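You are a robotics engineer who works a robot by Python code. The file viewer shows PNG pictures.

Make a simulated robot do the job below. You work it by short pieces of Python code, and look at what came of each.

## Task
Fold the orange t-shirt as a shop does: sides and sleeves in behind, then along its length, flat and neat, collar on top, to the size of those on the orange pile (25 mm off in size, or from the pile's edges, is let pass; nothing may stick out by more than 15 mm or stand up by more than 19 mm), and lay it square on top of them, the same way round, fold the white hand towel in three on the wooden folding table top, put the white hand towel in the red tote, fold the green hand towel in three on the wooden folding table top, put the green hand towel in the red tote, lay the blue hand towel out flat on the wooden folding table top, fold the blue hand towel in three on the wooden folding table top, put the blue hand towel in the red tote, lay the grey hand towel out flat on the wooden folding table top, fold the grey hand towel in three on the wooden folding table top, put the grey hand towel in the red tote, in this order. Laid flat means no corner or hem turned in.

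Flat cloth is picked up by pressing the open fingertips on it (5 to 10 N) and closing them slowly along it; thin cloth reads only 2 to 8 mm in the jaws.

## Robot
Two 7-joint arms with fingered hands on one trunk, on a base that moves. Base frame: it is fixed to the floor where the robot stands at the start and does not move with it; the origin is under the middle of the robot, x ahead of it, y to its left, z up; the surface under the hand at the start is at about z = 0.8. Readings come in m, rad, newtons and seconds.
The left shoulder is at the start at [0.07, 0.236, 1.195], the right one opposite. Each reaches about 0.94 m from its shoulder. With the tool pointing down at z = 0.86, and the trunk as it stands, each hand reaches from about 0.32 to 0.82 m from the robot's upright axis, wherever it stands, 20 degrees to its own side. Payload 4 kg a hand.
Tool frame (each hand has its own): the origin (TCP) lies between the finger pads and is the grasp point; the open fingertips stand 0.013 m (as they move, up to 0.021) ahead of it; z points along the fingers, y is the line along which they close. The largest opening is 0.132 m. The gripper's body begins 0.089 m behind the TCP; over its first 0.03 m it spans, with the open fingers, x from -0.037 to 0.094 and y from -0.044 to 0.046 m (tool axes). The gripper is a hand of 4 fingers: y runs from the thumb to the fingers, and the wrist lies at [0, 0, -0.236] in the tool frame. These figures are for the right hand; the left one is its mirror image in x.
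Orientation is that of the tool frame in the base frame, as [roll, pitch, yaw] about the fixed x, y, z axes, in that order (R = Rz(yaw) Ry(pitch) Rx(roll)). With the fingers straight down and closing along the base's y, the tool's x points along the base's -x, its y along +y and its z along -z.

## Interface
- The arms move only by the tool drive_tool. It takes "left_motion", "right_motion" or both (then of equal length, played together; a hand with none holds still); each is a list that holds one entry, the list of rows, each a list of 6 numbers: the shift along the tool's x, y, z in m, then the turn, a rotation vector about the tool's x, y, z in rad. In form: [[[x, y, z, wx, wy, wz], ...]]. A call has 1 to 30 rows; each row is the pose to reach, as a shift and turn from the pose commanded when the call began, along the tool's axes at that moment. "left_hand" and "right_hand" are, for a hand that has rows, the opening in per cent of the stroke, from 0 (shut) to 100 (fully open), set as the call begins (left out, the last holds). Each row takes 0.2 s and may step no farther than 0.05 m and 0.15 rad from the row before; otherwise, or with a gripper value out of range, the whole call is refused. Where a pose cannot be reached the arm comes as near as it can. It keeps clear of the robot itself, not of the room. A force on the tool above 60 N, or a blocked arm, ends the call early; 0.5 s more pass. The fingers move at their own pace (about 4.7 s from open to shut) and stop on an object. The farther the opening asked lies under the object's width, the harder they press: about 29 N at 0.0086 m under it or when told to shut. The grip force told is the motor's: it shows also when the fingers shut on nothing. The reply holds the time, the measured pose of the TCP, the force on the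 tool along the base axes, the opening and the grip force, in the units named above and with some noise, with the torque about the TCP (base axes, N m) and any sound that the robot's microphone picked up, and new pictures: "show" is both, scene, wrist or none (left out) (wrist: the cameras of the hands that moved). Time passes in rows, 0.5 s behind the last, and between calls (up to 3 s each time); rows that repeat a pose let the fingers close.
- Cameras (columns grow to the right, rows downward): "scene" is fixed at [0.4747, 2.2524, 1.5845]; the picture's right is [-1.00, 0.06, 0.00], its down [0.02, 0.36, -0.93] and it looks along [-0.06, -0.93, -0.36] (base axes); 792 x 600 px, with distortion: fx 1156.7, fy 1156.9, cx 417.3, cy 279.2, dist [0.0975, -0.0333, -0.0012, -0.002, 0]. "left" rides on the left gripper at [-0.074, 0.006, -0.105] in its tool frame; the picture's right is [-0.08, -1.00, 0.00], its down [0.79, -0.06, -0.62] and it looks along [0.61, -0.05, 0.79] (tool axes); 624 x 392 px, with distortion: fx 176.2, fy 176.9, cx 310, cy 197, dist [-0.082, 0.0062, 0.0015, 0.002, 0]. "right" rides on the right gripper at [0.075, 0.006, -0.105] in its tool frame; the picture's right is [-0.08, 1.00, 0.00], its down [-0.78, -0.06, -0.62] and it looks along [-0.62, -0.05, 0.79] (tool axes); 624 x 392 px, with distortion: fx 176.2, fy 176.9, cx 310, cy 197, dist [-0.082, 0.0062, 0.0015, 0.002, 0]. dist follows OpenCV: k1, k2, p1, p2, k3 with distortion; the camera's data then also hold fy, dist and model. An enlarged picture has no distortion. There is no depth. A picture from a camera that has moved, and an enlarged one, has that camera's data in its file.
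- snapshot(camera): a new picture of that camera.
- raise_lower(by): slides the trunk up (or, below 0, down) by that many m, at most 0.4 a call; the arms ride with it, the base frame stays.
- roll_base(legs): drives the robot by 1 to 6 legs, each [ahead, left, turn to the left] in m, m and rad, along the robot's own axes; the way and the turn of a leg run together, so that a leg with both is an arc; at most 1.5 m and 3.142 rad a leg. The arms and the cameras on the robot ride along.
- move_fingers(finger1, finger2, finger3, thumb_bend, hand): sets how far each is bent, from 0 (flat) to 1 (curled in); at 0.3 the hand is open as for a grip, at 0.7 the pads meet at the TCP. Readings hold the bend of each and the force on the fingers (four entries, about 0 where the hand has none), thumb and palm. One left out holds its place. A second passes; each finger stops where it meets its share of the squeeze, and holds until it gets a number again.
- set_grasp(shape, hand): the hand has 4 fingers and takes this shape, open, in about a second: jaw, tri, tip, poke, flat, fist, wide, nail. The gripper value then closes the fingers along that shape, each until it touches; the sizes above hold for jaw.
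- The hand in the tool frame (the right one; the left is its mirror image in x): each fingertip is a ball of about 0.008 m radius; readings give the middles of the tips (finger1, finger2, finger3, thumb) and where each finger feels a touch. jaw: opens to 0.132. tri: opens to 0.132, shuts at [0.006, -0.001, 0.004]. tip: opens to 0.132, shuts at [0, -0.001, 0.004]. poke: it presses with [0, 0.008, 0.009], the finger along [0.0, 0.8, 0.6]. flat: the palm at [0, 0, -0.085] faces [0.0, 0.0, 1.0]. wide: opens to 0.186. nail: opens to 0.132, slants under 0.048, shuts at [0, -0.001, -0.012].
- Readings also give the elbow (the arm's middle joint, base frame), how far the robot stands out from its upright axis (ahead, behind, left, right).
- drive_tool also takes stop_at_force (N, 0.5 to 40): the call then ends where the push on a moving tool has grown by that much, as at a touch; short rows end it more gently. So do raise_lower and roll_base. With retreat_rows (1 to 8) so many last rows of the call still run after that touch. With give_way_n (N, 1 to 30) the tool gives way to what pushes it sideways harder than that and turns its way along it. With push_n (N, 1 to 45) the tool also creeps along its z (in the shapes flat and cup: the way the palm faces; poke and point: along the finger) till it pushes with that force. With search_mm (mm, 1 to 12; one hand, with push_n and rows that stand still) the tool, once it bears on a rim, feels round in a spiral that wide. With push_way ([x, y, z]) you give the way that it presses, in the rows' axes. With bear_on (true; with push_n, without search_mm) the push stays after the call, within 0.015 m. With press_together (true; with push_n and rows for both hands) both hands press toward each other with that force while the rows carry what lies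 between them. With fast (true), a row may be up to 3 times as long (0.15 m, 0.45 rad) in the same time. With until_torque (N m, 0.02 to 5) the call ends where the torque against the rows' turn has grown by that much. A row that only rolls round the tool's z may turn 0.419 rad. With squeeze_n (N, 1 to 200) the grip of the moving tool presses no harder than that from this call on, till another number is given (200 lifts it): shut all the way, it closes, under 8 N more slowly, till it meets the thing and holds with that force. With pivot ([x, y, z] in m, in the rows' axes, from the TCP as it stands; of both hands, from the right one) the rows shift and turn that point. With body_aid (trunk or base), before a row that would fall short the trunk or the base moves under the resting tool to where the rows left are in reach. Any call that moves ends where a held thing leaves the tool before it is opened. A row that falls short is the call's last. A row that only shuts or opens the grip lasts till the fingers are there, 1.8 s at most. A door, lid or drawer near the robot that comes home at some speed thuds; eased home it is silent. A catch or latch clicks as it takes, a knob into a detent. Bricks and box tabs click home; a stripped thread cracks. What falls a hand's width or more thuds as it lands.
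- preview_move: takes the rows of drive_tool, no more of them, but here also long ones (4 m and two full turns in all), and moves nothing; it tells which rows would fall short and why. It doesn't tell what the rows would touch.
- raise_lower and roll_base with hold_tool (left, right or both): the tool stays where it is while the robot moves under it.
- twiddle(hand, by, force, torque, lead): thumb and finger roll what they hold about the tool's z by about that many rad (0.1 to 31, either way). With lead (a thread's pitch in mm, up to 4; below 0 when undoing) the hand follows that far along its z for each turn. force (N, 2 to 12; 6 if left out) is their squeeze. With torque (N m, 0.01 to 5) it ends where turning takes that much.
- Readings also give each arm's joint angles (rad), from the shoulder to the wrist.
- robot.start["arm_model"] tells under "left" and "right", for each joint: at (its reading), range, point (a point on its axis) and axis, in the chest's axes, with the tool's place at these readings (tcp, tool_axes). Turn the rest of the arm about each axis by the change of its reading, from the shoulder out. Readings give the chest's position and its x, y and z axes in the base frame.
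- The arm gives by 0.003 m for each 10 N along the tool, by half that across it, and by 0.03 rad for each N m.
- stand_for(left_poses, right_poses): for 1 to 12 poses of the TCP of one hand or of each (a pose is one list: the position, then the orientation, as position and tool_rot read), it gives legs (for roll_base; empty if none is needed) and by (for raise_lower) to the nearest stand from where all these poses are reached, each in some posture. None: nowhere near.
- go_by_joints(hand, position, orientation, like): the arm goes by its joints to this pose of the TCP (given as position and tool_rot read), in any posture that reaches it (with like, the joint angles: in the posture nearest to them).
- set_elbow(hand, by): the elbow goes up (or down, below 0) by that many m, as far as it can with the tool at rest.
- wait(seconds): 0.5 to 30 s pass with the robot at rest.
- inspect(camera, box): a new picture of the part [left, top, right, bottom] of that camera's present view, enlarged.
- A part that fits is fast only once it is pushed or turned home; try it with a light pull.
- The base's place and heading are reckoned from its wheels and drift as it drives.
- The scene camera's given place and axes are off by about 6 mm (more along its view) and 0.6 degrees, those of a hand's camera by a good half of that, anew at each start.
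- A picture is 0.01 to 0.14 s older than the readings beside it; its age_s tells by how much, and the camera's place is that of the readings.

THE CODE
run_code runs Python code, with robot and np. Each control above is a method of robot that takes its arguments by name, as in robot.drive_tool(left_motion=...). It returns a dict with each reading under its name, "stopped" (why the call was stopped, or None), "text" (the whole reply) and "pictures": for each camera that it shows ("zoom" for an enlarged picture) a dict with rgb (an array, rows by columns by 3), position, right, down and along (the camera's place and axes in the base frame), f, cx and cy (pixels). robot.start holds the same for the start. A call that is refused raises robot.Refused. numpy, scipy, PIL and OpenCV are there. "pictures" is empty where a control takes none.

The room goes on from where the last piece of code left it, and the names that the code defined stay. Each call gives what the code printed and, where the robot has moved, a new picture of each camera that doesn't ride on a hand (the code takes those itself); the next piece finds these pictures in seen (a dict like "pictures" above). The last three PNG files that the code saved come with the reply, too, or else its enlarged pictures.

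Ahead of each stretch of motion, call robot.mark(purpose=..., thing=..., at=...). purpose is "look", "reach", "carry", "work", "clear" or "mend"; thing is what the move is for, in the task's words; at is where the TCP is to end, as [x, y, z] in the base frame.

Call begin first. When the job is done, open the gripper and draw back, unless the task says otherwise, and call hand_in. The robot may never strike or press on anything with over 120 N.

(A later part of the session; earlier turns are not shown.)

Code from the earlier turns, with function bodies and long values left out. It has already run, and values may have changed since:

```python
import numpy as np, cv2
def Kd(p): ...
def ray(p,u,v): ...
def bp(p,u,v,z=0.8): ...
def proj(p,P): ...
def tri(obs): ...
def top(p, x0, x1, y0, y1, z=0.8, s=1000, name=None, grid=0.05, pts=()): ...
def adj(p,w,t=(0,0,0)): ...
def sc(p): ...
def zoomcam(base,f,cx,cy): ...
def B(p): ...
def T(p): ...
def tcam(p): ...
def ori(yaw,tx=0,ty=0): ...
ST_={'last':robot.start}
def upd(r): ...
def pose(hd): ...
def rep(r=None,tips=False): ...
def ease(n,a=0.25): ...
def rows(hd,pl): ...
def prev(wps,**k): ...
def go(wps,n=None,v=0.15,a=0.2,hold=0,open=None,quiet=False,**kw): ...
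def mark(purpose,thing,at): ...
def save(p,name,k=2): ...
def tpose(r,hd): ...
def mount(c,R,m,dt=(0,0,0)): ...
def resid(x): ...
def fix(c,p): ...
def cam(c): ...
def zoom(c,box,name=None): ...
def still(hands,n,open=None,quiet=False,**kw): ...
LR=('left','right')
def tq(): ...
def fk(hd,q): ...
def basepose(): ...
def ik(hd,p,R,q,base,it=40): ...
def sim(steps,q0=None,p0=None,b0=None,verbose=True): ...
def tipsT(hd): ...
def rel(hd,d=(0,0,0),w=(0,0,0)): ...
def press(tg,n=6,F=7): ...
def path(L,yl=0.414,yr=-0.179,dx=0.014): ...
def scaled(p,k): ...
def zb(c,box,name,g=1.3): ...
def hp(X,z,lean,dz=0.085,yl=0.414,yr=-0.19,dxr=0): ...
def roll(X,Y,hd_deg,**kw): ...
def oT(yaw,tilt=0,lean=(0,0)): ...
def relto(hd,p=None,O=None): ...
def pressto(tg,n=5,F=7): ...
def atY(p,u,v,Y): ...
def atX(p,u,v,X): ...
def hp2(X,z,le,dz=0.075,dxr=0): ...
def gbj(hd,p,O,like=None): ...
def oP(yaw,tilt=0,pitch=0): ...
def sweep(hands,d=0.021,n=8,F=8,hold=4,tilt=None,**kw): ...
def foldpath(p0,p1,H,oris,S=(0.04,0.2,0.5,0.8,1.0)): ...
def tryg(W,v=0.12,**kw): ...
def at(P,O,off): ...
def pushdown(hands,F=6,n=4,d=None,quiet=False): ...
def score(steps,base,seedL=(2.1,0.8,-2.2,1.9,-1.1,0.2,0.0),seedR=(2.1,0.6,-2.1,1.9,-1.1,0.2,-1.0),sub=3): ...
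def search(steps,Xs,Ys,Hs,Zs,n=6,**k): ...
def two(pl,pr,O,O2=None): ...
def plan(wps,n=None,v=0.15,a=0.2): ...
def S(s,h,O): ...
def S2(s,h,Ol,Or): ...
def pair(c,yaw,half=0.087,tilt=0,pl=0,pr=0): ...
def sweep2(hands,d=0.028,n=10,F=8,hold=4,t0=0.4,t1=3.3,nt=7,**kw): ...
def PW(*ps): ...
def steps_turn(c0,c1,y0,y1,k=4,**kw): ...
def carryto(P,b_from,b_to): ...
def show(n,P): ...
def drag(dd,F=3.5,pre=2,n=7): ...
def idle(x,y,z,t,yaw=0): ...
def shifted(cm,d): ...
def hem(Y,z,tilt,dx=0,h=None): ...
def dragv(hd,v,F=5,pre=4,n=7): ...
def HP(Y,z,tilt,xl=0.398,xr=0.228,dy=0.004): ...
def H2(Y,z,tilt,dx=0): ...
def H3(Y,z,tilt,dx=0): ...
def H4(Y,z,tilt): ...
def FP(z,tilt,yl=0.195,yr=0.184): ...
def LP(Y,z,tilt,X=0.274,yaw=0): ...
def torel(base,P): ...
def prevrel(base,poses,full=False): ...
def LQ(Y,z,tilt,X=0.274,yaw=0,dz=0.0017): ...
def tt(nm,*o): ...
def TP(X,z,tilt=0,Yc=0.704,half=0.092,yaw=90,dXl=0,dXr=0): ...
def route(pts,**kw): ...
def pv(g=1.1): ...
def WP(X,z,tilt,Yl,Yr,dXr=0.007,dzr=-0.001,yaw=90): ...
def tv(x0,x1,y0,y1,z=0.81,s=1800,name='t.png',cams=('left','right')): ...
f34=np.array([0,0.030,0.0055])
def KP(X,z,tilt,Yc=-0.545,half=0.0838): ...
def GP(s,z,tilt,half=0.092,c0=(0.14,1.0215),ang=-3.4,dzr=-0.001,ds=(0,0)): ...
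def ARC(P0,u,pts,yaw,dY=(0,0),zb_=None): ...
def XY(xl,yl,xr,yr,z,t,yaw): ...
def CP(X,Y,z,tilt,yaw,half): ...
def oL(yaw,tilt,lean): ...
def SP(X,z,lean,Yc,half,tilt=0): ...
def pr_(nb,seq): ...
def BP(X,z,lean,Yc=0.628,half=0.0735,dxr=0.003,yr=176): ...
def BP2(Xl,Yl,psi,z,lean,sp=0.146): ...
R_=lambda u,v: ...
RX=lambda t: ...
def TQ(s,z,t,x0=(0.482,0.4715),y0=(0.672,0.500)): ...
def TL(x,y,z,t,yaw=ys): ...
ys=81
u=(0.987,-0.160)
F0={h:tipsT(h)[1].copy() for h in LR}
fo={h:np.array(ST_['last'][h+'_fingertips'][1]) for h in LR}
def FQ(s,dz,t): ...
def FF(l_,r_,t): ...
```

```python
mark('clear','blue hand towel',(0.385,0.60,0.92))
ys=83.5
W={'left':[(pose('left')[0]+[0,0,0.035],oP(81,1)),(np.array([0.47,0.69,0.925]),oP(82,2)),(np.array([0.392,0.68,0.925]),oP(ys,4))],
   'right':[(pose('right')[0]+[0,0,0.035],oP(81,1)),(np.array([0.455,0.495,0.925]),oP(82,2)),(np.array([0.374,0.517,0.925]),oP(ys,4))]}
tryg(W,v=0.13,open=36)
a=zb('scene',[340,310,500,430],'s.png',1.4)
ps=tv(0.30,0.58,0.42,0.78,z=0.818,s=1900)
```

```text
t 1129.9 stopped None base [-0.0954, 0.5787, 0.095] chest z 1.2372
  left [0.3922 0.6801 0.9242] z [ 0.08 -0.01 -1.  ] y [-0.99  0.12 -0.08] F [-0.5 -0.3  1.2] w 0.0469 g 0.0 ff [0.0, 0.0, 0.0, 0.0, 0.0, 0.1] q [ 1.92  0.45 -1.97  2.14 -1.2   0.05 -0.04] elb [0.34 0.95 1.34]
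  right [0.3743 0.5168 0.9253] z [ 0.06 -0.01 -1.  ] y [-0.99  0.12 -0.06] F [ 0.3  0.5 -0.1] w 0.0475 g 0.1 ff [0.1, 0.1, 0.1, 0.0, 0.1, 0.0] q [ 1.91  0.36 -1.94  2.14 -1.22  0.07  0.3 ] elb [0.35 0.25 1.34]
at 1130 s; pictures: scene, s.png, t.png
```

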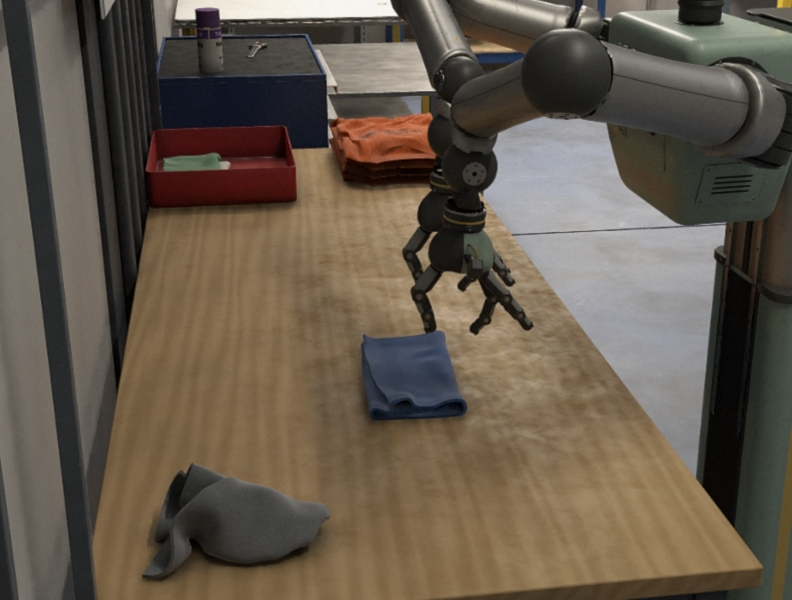

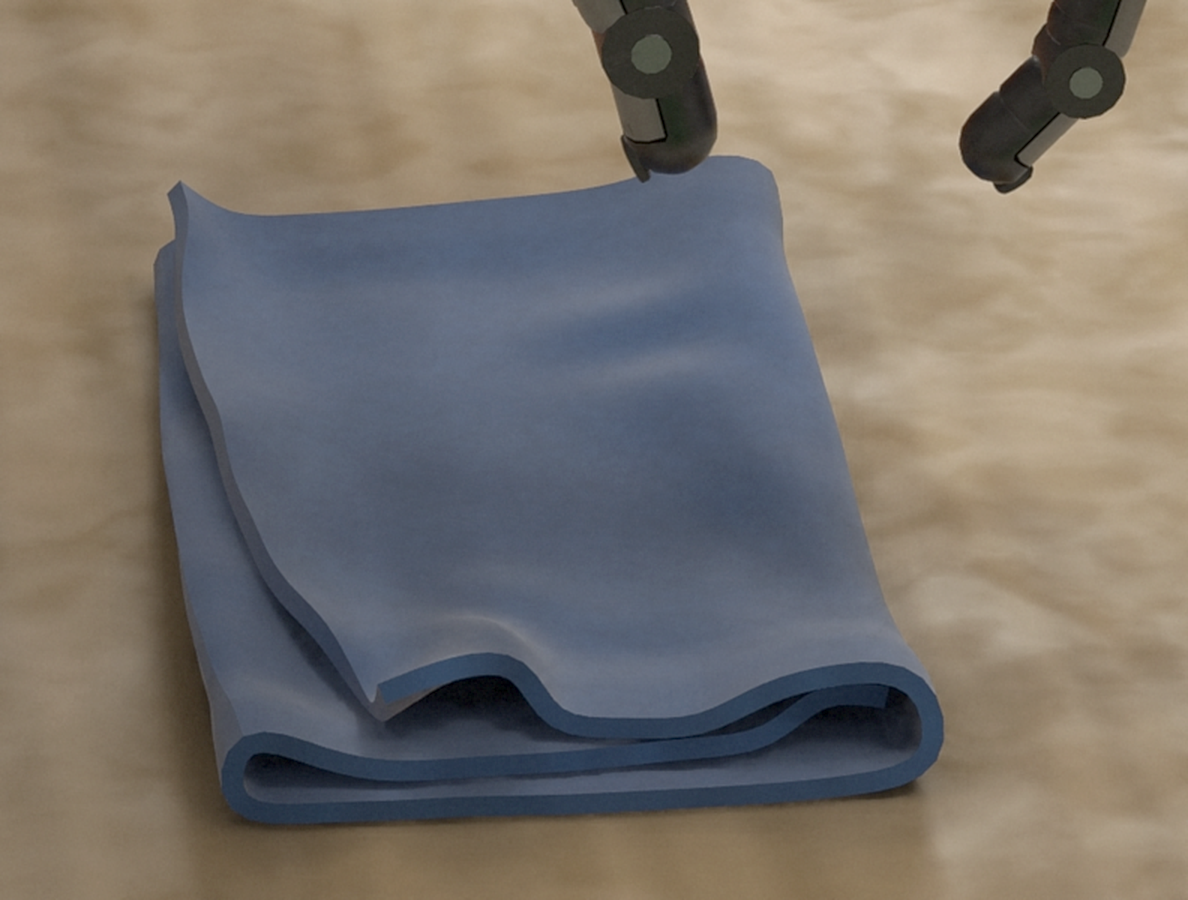

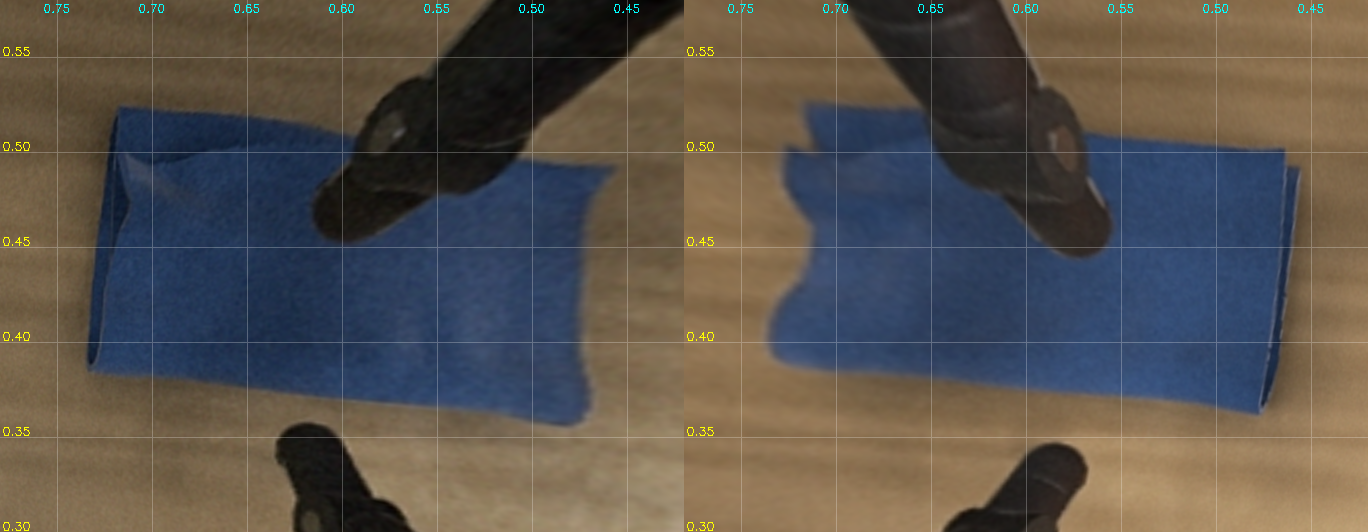

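```python
def tvp(p,X,Y,z): 
    uv=proj(p,[X,Y,z])[0];return (p,uv[0],uv[1])
tt('right tip',tvp(ps[0],0.492,0.455,0.818),tvp(ps[1],0.502,0.464,0.818))
r=zb('right',[170,80,400,230],'r.png',1.5)
l=zb('left',[230,70,460,220],'l.png',1.5)
```

```text
right tip [0.492 0.464 0.826] [0.004 0.004]
at 1130 s; pictures: r.png, l.png
```

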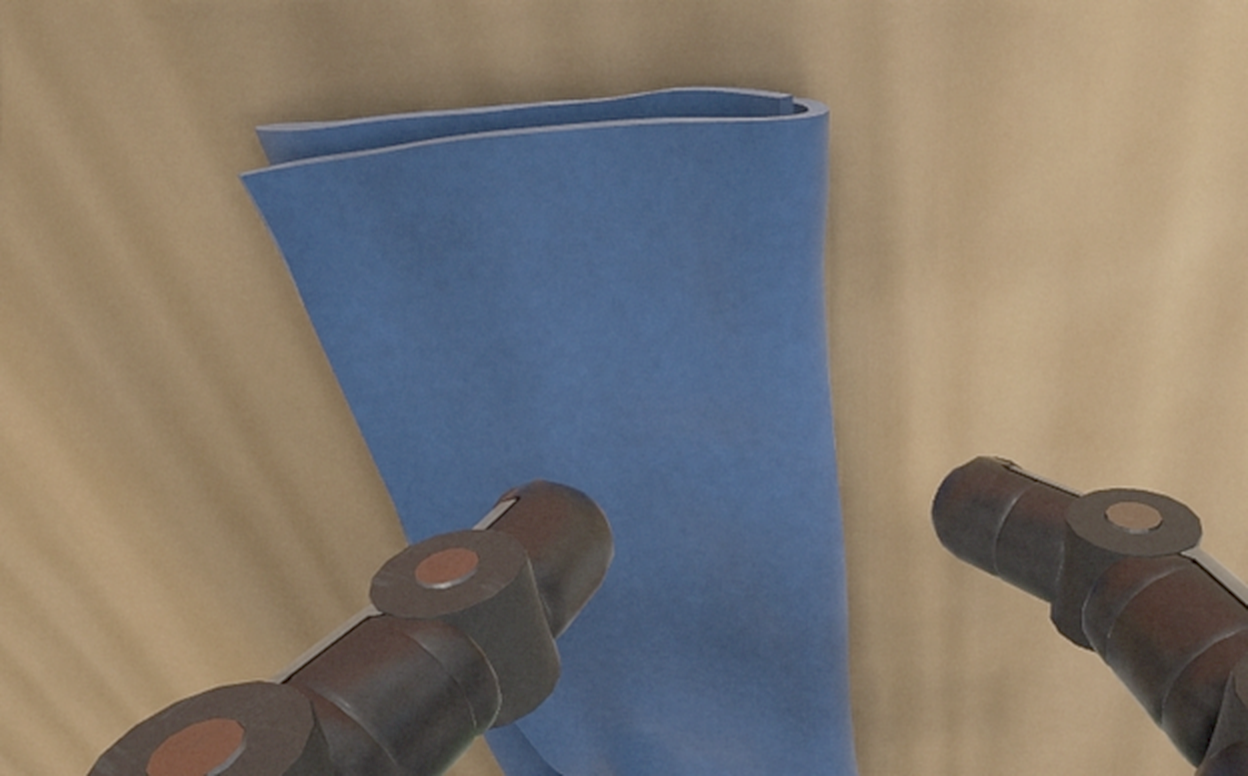

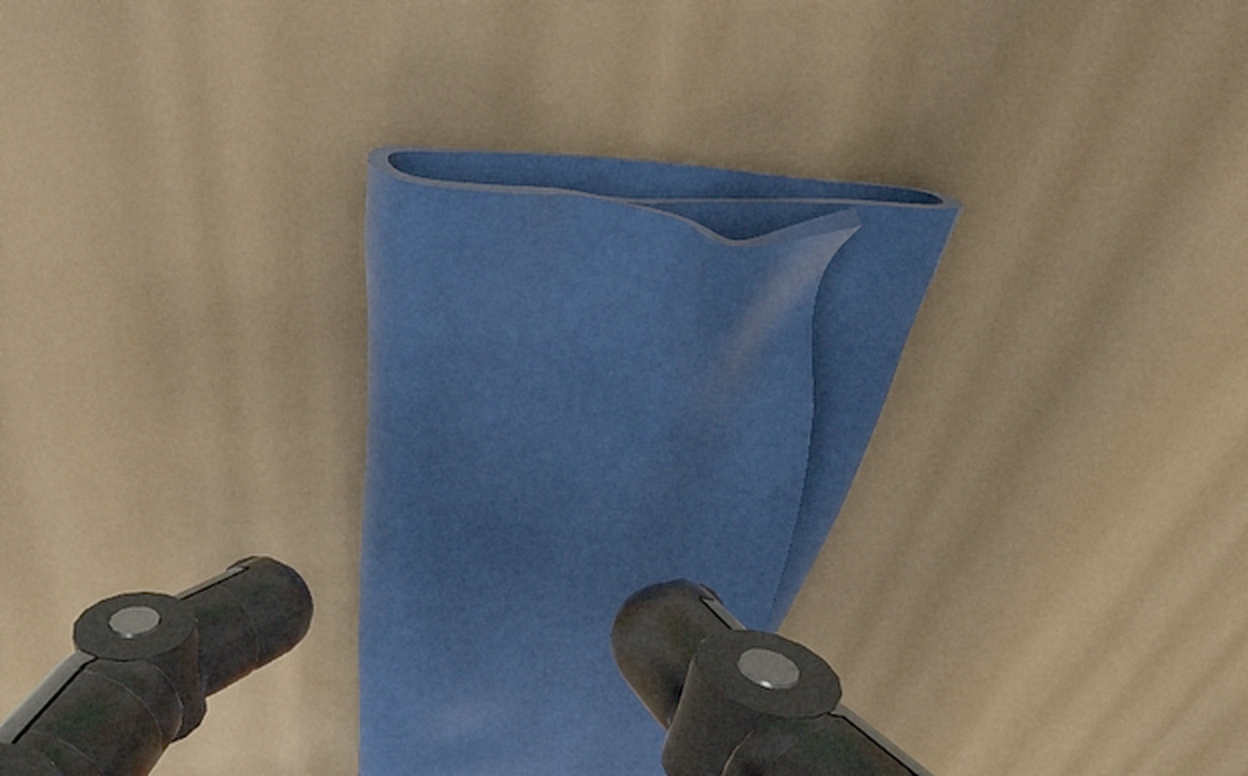

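```python
ys=85.5;O=oP(ys,8)
Pk={'left':at((0.366,0.684,0.8135),O,f34),'right':at((0.354,0.525,0.812),O,f34)}
mark('reach','blue hand towel',(0.39,0.602,0.822))
tryg(PW({h:(Pk[h][0]+[0,0,0.035],O) for h in LR},Pk),v=0.10,quiet=True)
pressto({h:(None,O) for h in LR},4,7)
print(tipsT('left').round(4),tipsT('right').round(4))
l,r=pv(1.4)
```

```text
t 1133.1 stopped None base [-0.0954, 0.5787, 0.095] chest z 1.2376
  left [0.3947 0.6816 0.8203] z [ 0.14 -0.01 -0.99] y [-0.99  0.07 -0.14] F [-0.5 -0.6  3.9] w 0.0484 g 0.1 ff [0.0, 1.5, 0.0, 0.0, 0.0, 0.0] q [ 1.71  0.41 -2.1   2.06 -1.08 -0.25 -0.05] elb [0.35 0.93 1.27]
  right [0.3834 0.5231 0.8169] z [ 0.14 -0.01 -0.99] y [-0.99  0.07 -0.14] F [-0.4 -0.5  4.5] w 0.0482 g 0.2 ff [0.0, 2.7, 0.0, 0.0, 0.1, 0.0] q [ 1.7   0.27 -2.1   2.03 -1.11 -0.24  0.22] elb [0.37 0.28 1.27]
   left tool torque [ 0.04 -0.03 -0.02] tool F [ 0.6 -0.1 -3.9]
   right tool torque [0.04 0.06 0.  ] tool F [ 0.5 -0.2 -4.5]
[[0.2933 0.712  0.8168]
 [0.3644 0.6832 0.8112]
 [0.2939 0.6661 0.815 ]
 [0.4288 0.6798 0.822 ]] [[0.2794 0.5085 0.8142]
 [0.3537 0.5248 0.8079]
 [0.2831 0.5538 0.8146]
 [0.4166 0.5206 0.8184]]
at 1133 s; pictures: scene, lr.png
```

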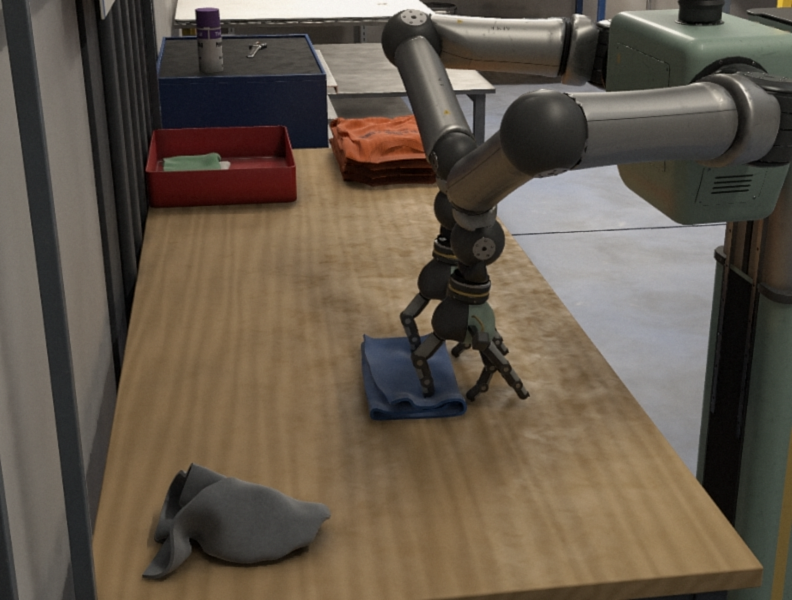

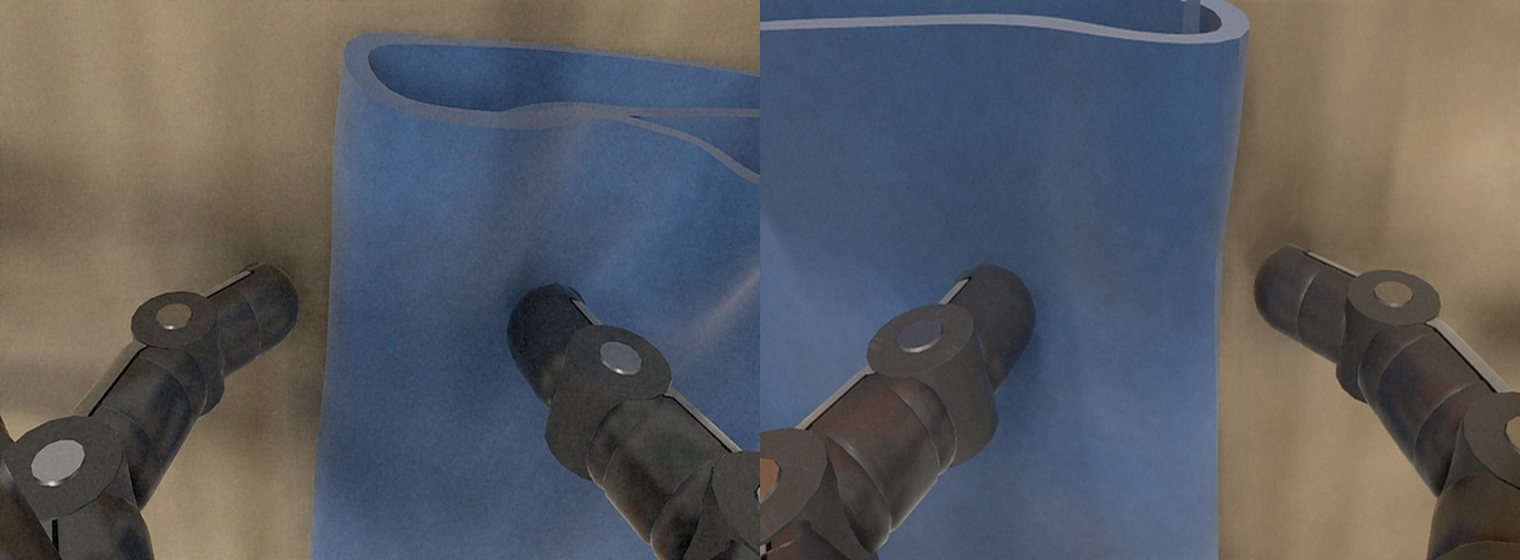

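```python
sweep2(LR,d=0.020,n=8,F=6,hold=4,t0=0,t1=0.3,squeeze_n=14)
l,r=pv(1.4)
a=zb('scene',[340,310,500,430],'s.png',1.4)
```

```text
t 1136.0 stopped None base [-0.0953, 0.5787, 0.095] chest z 1.2375
  left [0.4154 0.6791 0.8208] z [ 0.15 -0.01 -0.99] y [-0.99  0.07 -0.15] F [-0.2 -0.8  6.4] w 0.007 g 14.2 ff [0.5, 0.0, 0.5, 0.0, 0.0, 0.0] q [ 1.71  0.39 -2.1   2.   -1.08 -0.22 -0.09] elb [0.36 0.93 1.27]
    tips [[-0.0229, 0.0884, -0.0011], [-0.0001, 0.0106, 0.0041], [0.0237, 0.0868, -0.0013], [0.0006, -0.0129, 0.0039]] [0.17, 0.68, 0.17, 0.67]
  right [0.4045 0.5219 0.8176] z [ 0.15 -0.01 -0.99] y [-0.99  0.08 -0.15] F [1.3 0.8 5.3] w 0.0084 g 14.3 ff [0.0, 0.0, 0.0, 0.0, 0.0, 0.1] q [ 1.7   0.28 -2.1   1.98 -1.09 -0.22  0.15] elb [0.37 0.28 1.27]
    tips [[0.023, 0.0898, -0.0025], [-0.0002, 0.0112, 0.0049], [-0.023, 0.0879, -0.0013], [0.0011, -0.0128, 0.0033]] [0.15, 0.68, 0.16, 0.67]
at 1136 s; pictures: scene, lr.png, s.png
```

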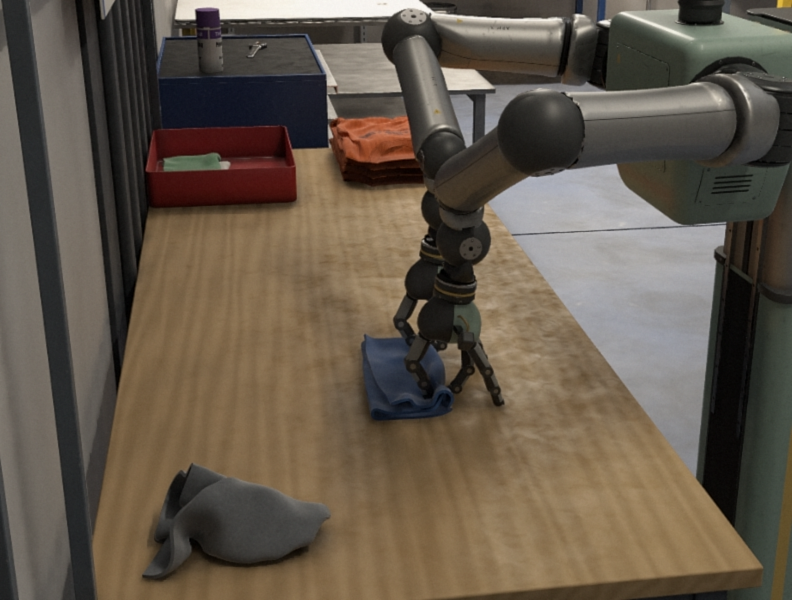

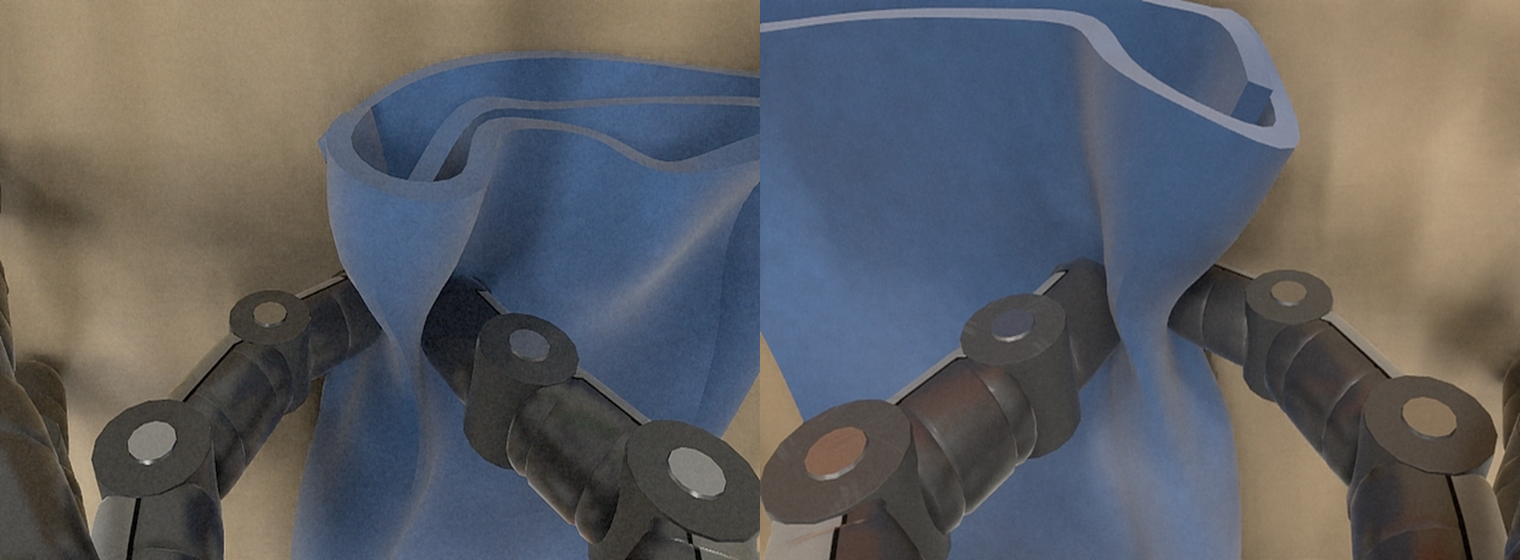

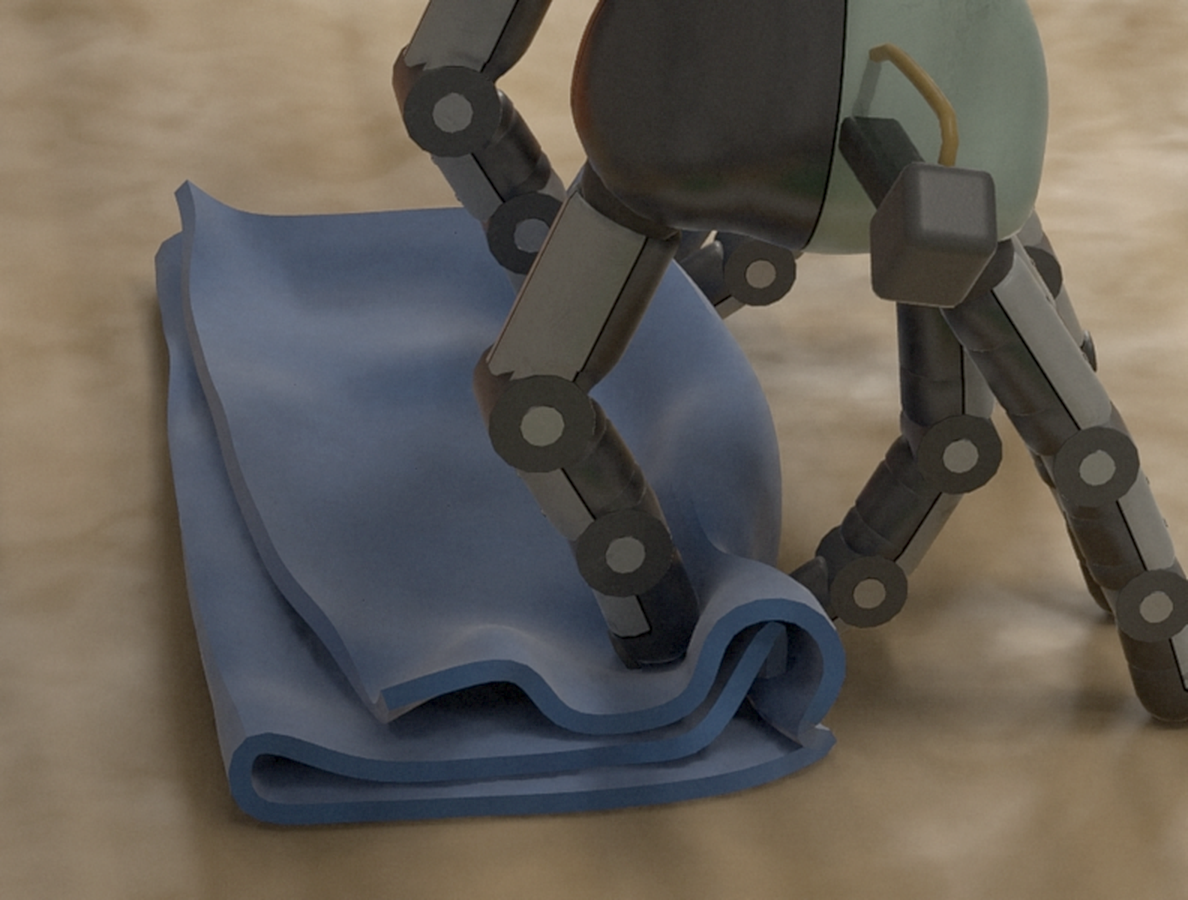

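```python
mark('carry','blue hand towel',(0.52,0.57,1.06))
c=(pose('left')[0]+pose('right')[0])/2;half=np.linalg.norm((pose('left')[0]-pose('right')[0])[:2])/2;print(c,half)
hB=half
tryg(PW(CP(c[0]+0.006,c[1],0.85,6,86,hB),CP(c[0]+0.04,c[1]-0.003,0.90,2,86,hB),CP(c[0]+0.08,c[1]-0.008,0.955,0,87,hB),CP(0.51,0.58,1.02,0,89,hB),CP(0.515,0.57,1.06,0,90,hB)),v=0.12)
a=zb('scene',[280,180,480,380],'s.png',1.4)
```

```text
[0.40996716 0.60050651 0.8192    ] 0.07882055569456488
t 1139.4 stopped None base [-0.0954, 0.5787, 0.095] chest z 1.2376
  left [0.5149 0.6496 1.0586] z [ 0. -0. -1.] y [-1.    0.01 -0.  ] F [-0.9 -0.   1. ] w 0.0068 g 14.2 ff [0.0, 0.0, 0.0, 0.0, 0.0, 0.0] q [ 2.15  0.23 -2.04  1.55 -1.26  0.57 -0.31] elb [0.32 0.87 1.42]
  right [0.5148 0.4908 1.0557] z [-0.01 -0.   -1.  ] y [-1.   -0.    0.01] F [-0.1  0.1 -0.3] w 0.0077 g 13.7 ff [0.0, 0.1, 0.0, 0.0, 0.0, 0.0] q [ 2.18  0.29 -2.09  1.6  -1.23  0.58 -0.32] elb [0.31 0.28 1.42]
at 1140 s; pictures: scene, s.png
```

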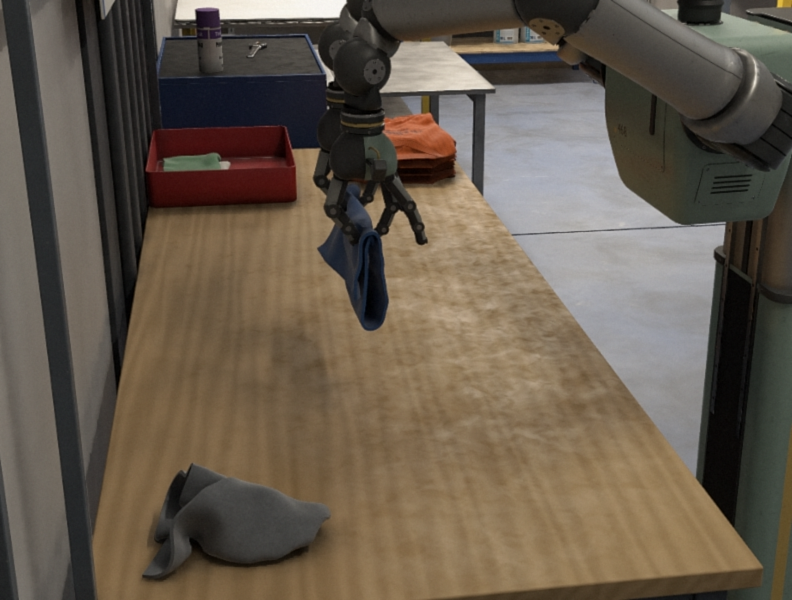

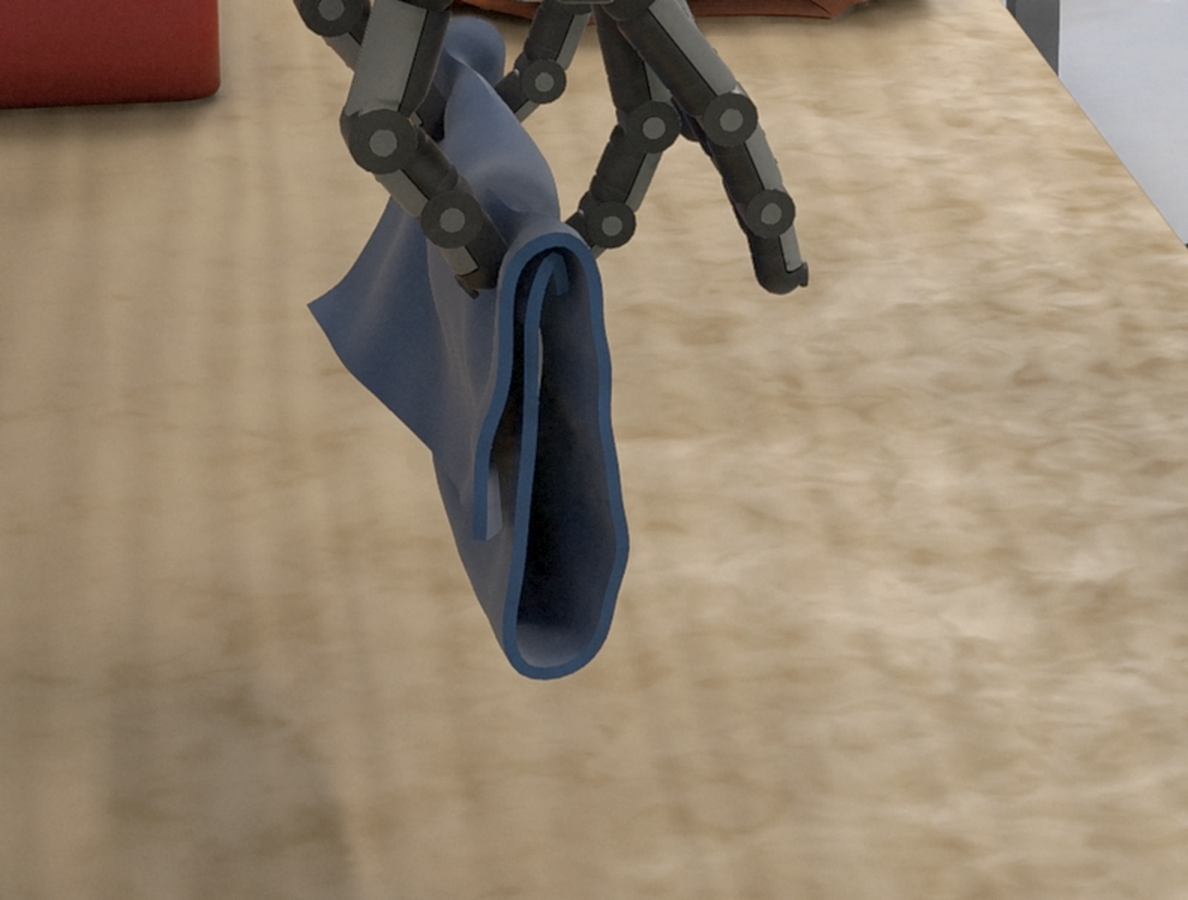

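```python
mark('carry','blue hand towel',(0.55,-0.53,1.06))
route([(-0.015,-0.485,0)])
a=zb('scene',[135,40,375,220],'s.png',1.4)
ps=tv(0.42,0.90,-0.85,-0.33,z=0.885,s=1350)
```

```text
t 1146.4 stopped None base [0.0307, -0.5113, 0.078] chest z 1.2374
  left [ 0.5426 -0.4529  1.0591] z [-0. -0. -1.] y [-1.    0.02  0.  ] F [-0.7 -0.4  1.2] w 0.0068 g 14.0 ff [0.0, 0.0, 0.0, 0.1, 0.0, 0.0] q [ 2.15  0.23 -2.04  1.55 -1.26  0.57 -0.31] elb [ 0.35 -0.23  1.42]
  right [ 0.5407 -0.6119  1.056 ] z [-0.01  0.   -1.  ] y [-1.    0.01  0.01] F [ 0.2  0.3 -0.1] w 0.0077 g 14.0 ff [0.1, 0.0, 0.1, 0.0, 0.1, 0.0] q [ 2.18  0.29 -2.09  1.6  -1.23  0.58 -0.32] elb [ 0.34 -0.82  1.42]
base now [-0.016 -0.512 -0.781  1.237]
at 1147 s; pictures: scene, s.png, t.png
```

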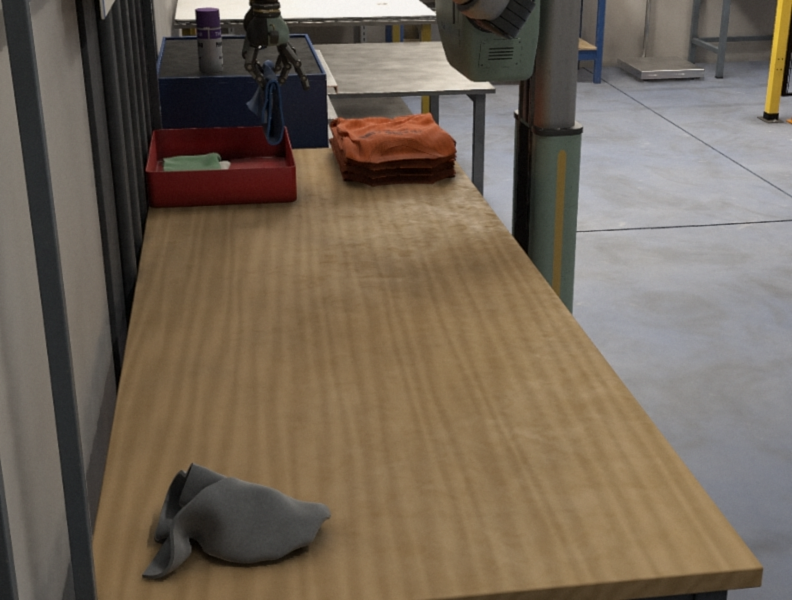

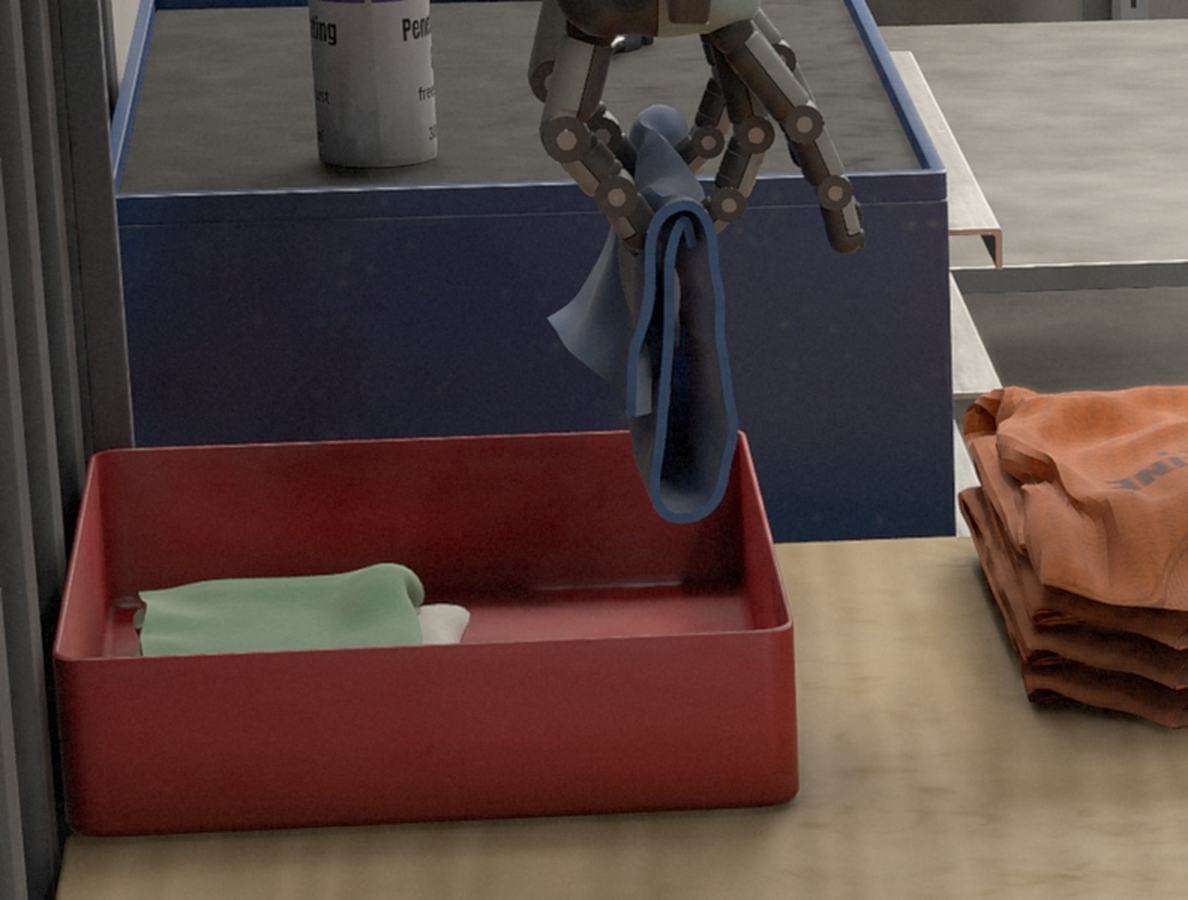

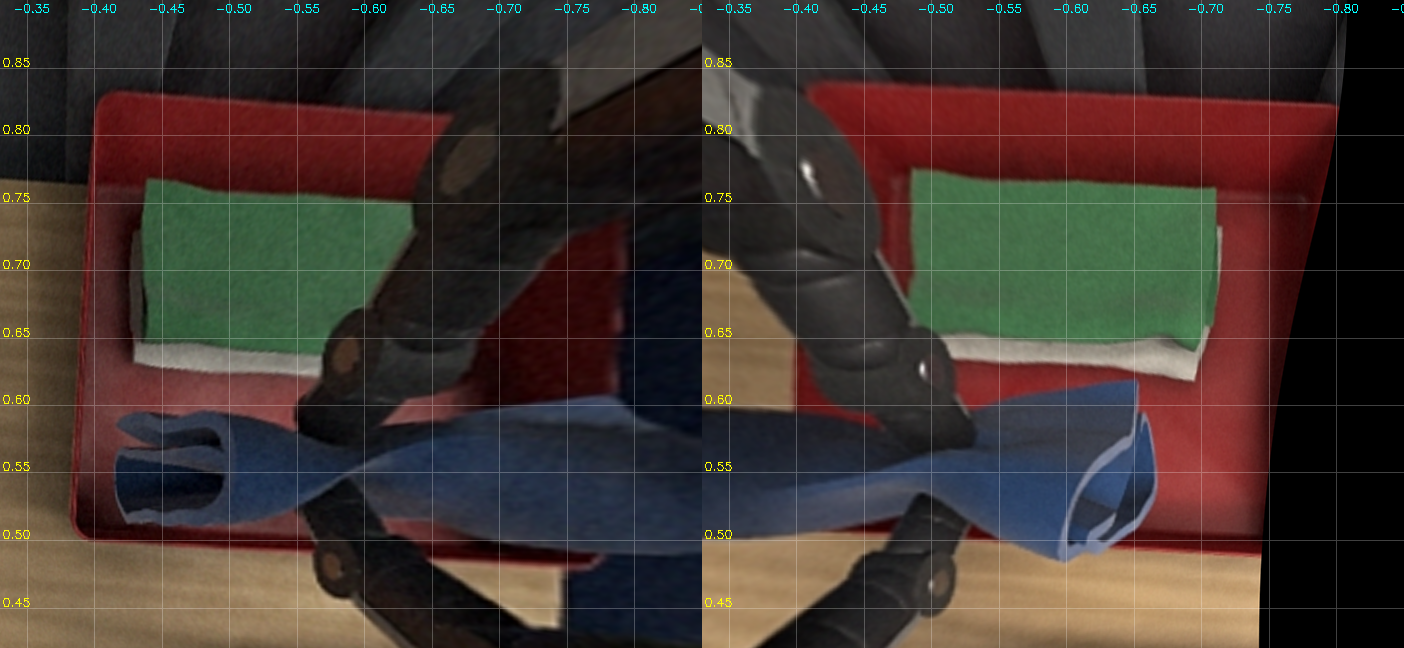

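```python
tt('green far-left',tvp(ps[0],0.767,-0.438,0.885),tvp(ps[1],0.775,-0.486,0.885))
tt('green far-right',tvp(ps[1],0.761,-0.711,0.885),(a,140,593))
tt('green near-right loop',tvp(ps[1],0.648,-0.699,0.885),(a,400,565))
tt('white near-right',tvp(ps[1],0.618,-0.695,0.885),(a,468,610))
for nm,p,X,Y in [('gFL',ps[0],0.767,-0.438),('gNL',ps[0],0.645,-0.437),('wNL',ps[0],0.632,-0.429),('gFR',ps[1],0.761,-0.711),('gNR',ps[1],0.64,-0.695),('wNR',ps[1],0.618,-0.695)]:
    print(nm,[bp(*tvp(p,X,Y,0.885),z).round(3) for z in (0.82,0.84)])
print('bottom of packet',atY(a,682,522,-0.40).round(3),'pinch',atY(a,665,235,-0.44).round(3))
l=zb('left',[170,50,470,250],'l.png',1.5)
```

```text
green far-left [ 0.816 -0.45   0.832] [0.004 0.004]
green far-right [ 0.838 -0.722  0.808] [0.011 0.011]
green near-right loop [ 0.696 -0.706  0.821] [0.021 0.021]
white near-right [ 0.664 -0.701  0.8  ] [0.02 0.02]
gFL [array([ 0.821, -0.452,  0.82 ]), array([ 0.805, -0.448,  0.84 ])]
gNL [array([ 0.671, -0.451,  0.82 ]), array([ 0.663, -0.447,  0.84 ])]
wNL [array([ 0.655, -0.441,  0.82 ]), array([ 0.648, -0.437,  0.84 ])]
gFR [array([ 0.814, -0.718,  0.82 ]), array([ 0.798, -0.716,  0.84 ])]
gNR [array([ 0.664, -0.698,  0.82 ]), array([ 0.657, -0.697,  0.84 ])]
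wNR [array([ 0.637, -0.698,  0.82 ]), array([ 0.631, -0.697,  0.84 ])]
bottom of packet [ 0.582 -0.4    0.924] pinch [ 0.583 -0.44   1.048]
at 1147 s; pictures: l.png
```

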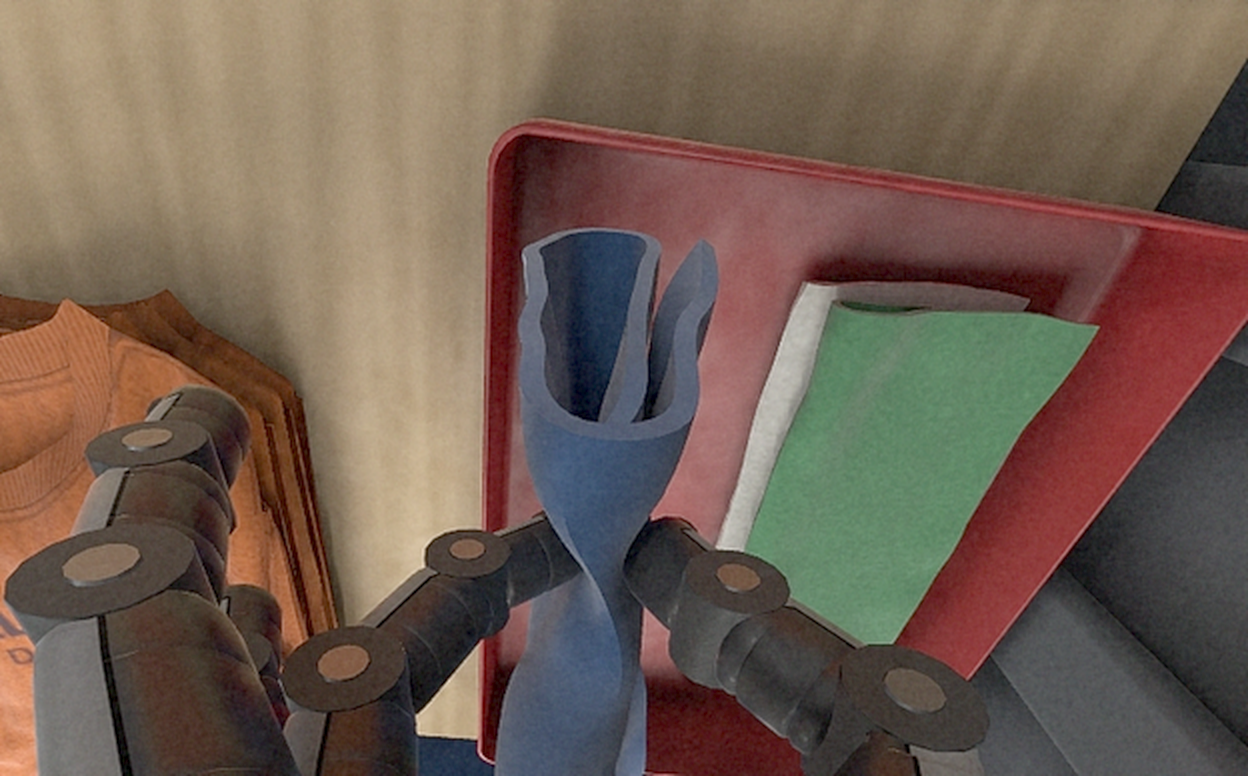

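```python
mark('carry','blue hand towel',(0.70,-0.582,0.872))
tryg(PW(CP(0.62,-0.56,1.052,7,89.5,hB),CP(0.72,-0.58,1.03,16,88.5,hB),CP(0.772,-0.584,0.985,22,88,hB)),v=0.13)
a=zb('scene',[135,60,315,210],'s.png',1.4)
ps=tv(0.60,0.88,-0.78,-0.38,z=0.84,s=1700)
```

```text
t 1150.0 stopped None base [0.0307, -0.5114, 0.076] chest z 1.2381
  left [ 0.7749 -0.5054  0.9841] z [ 0.38 -0.01 -0.93] y [-0.93  0.03 -0.38] F [-0.4 -0.3  1.6] w 0.0066 g 14.1 ff [0.0, 0.1, 0.1, 0.0, 0.0, 0.0] q [ 1.81 -0.2  -2.35  0.61 -0.95  0.49 -0.56] elb [ 0.39 -0.37  1.3 ]
  right [ 0.7694 -0.6634  0.9828] z [ 0.38 -0.01 -0.93] y [-0.93  0.03 -0.38] F [ 0.2  0.1 -0.3] w 0.0077 g 13.5 ff [0.1, 0.1, 0.0, 0.1, 0.1, 0.0] q [ 1.87  0.15 -2.19  0.93 -0.99  0.28 -0.65] elb [ 0.39 -0.78  1.32]
at 1151 s; pictures: scene, s.png, t.png
```

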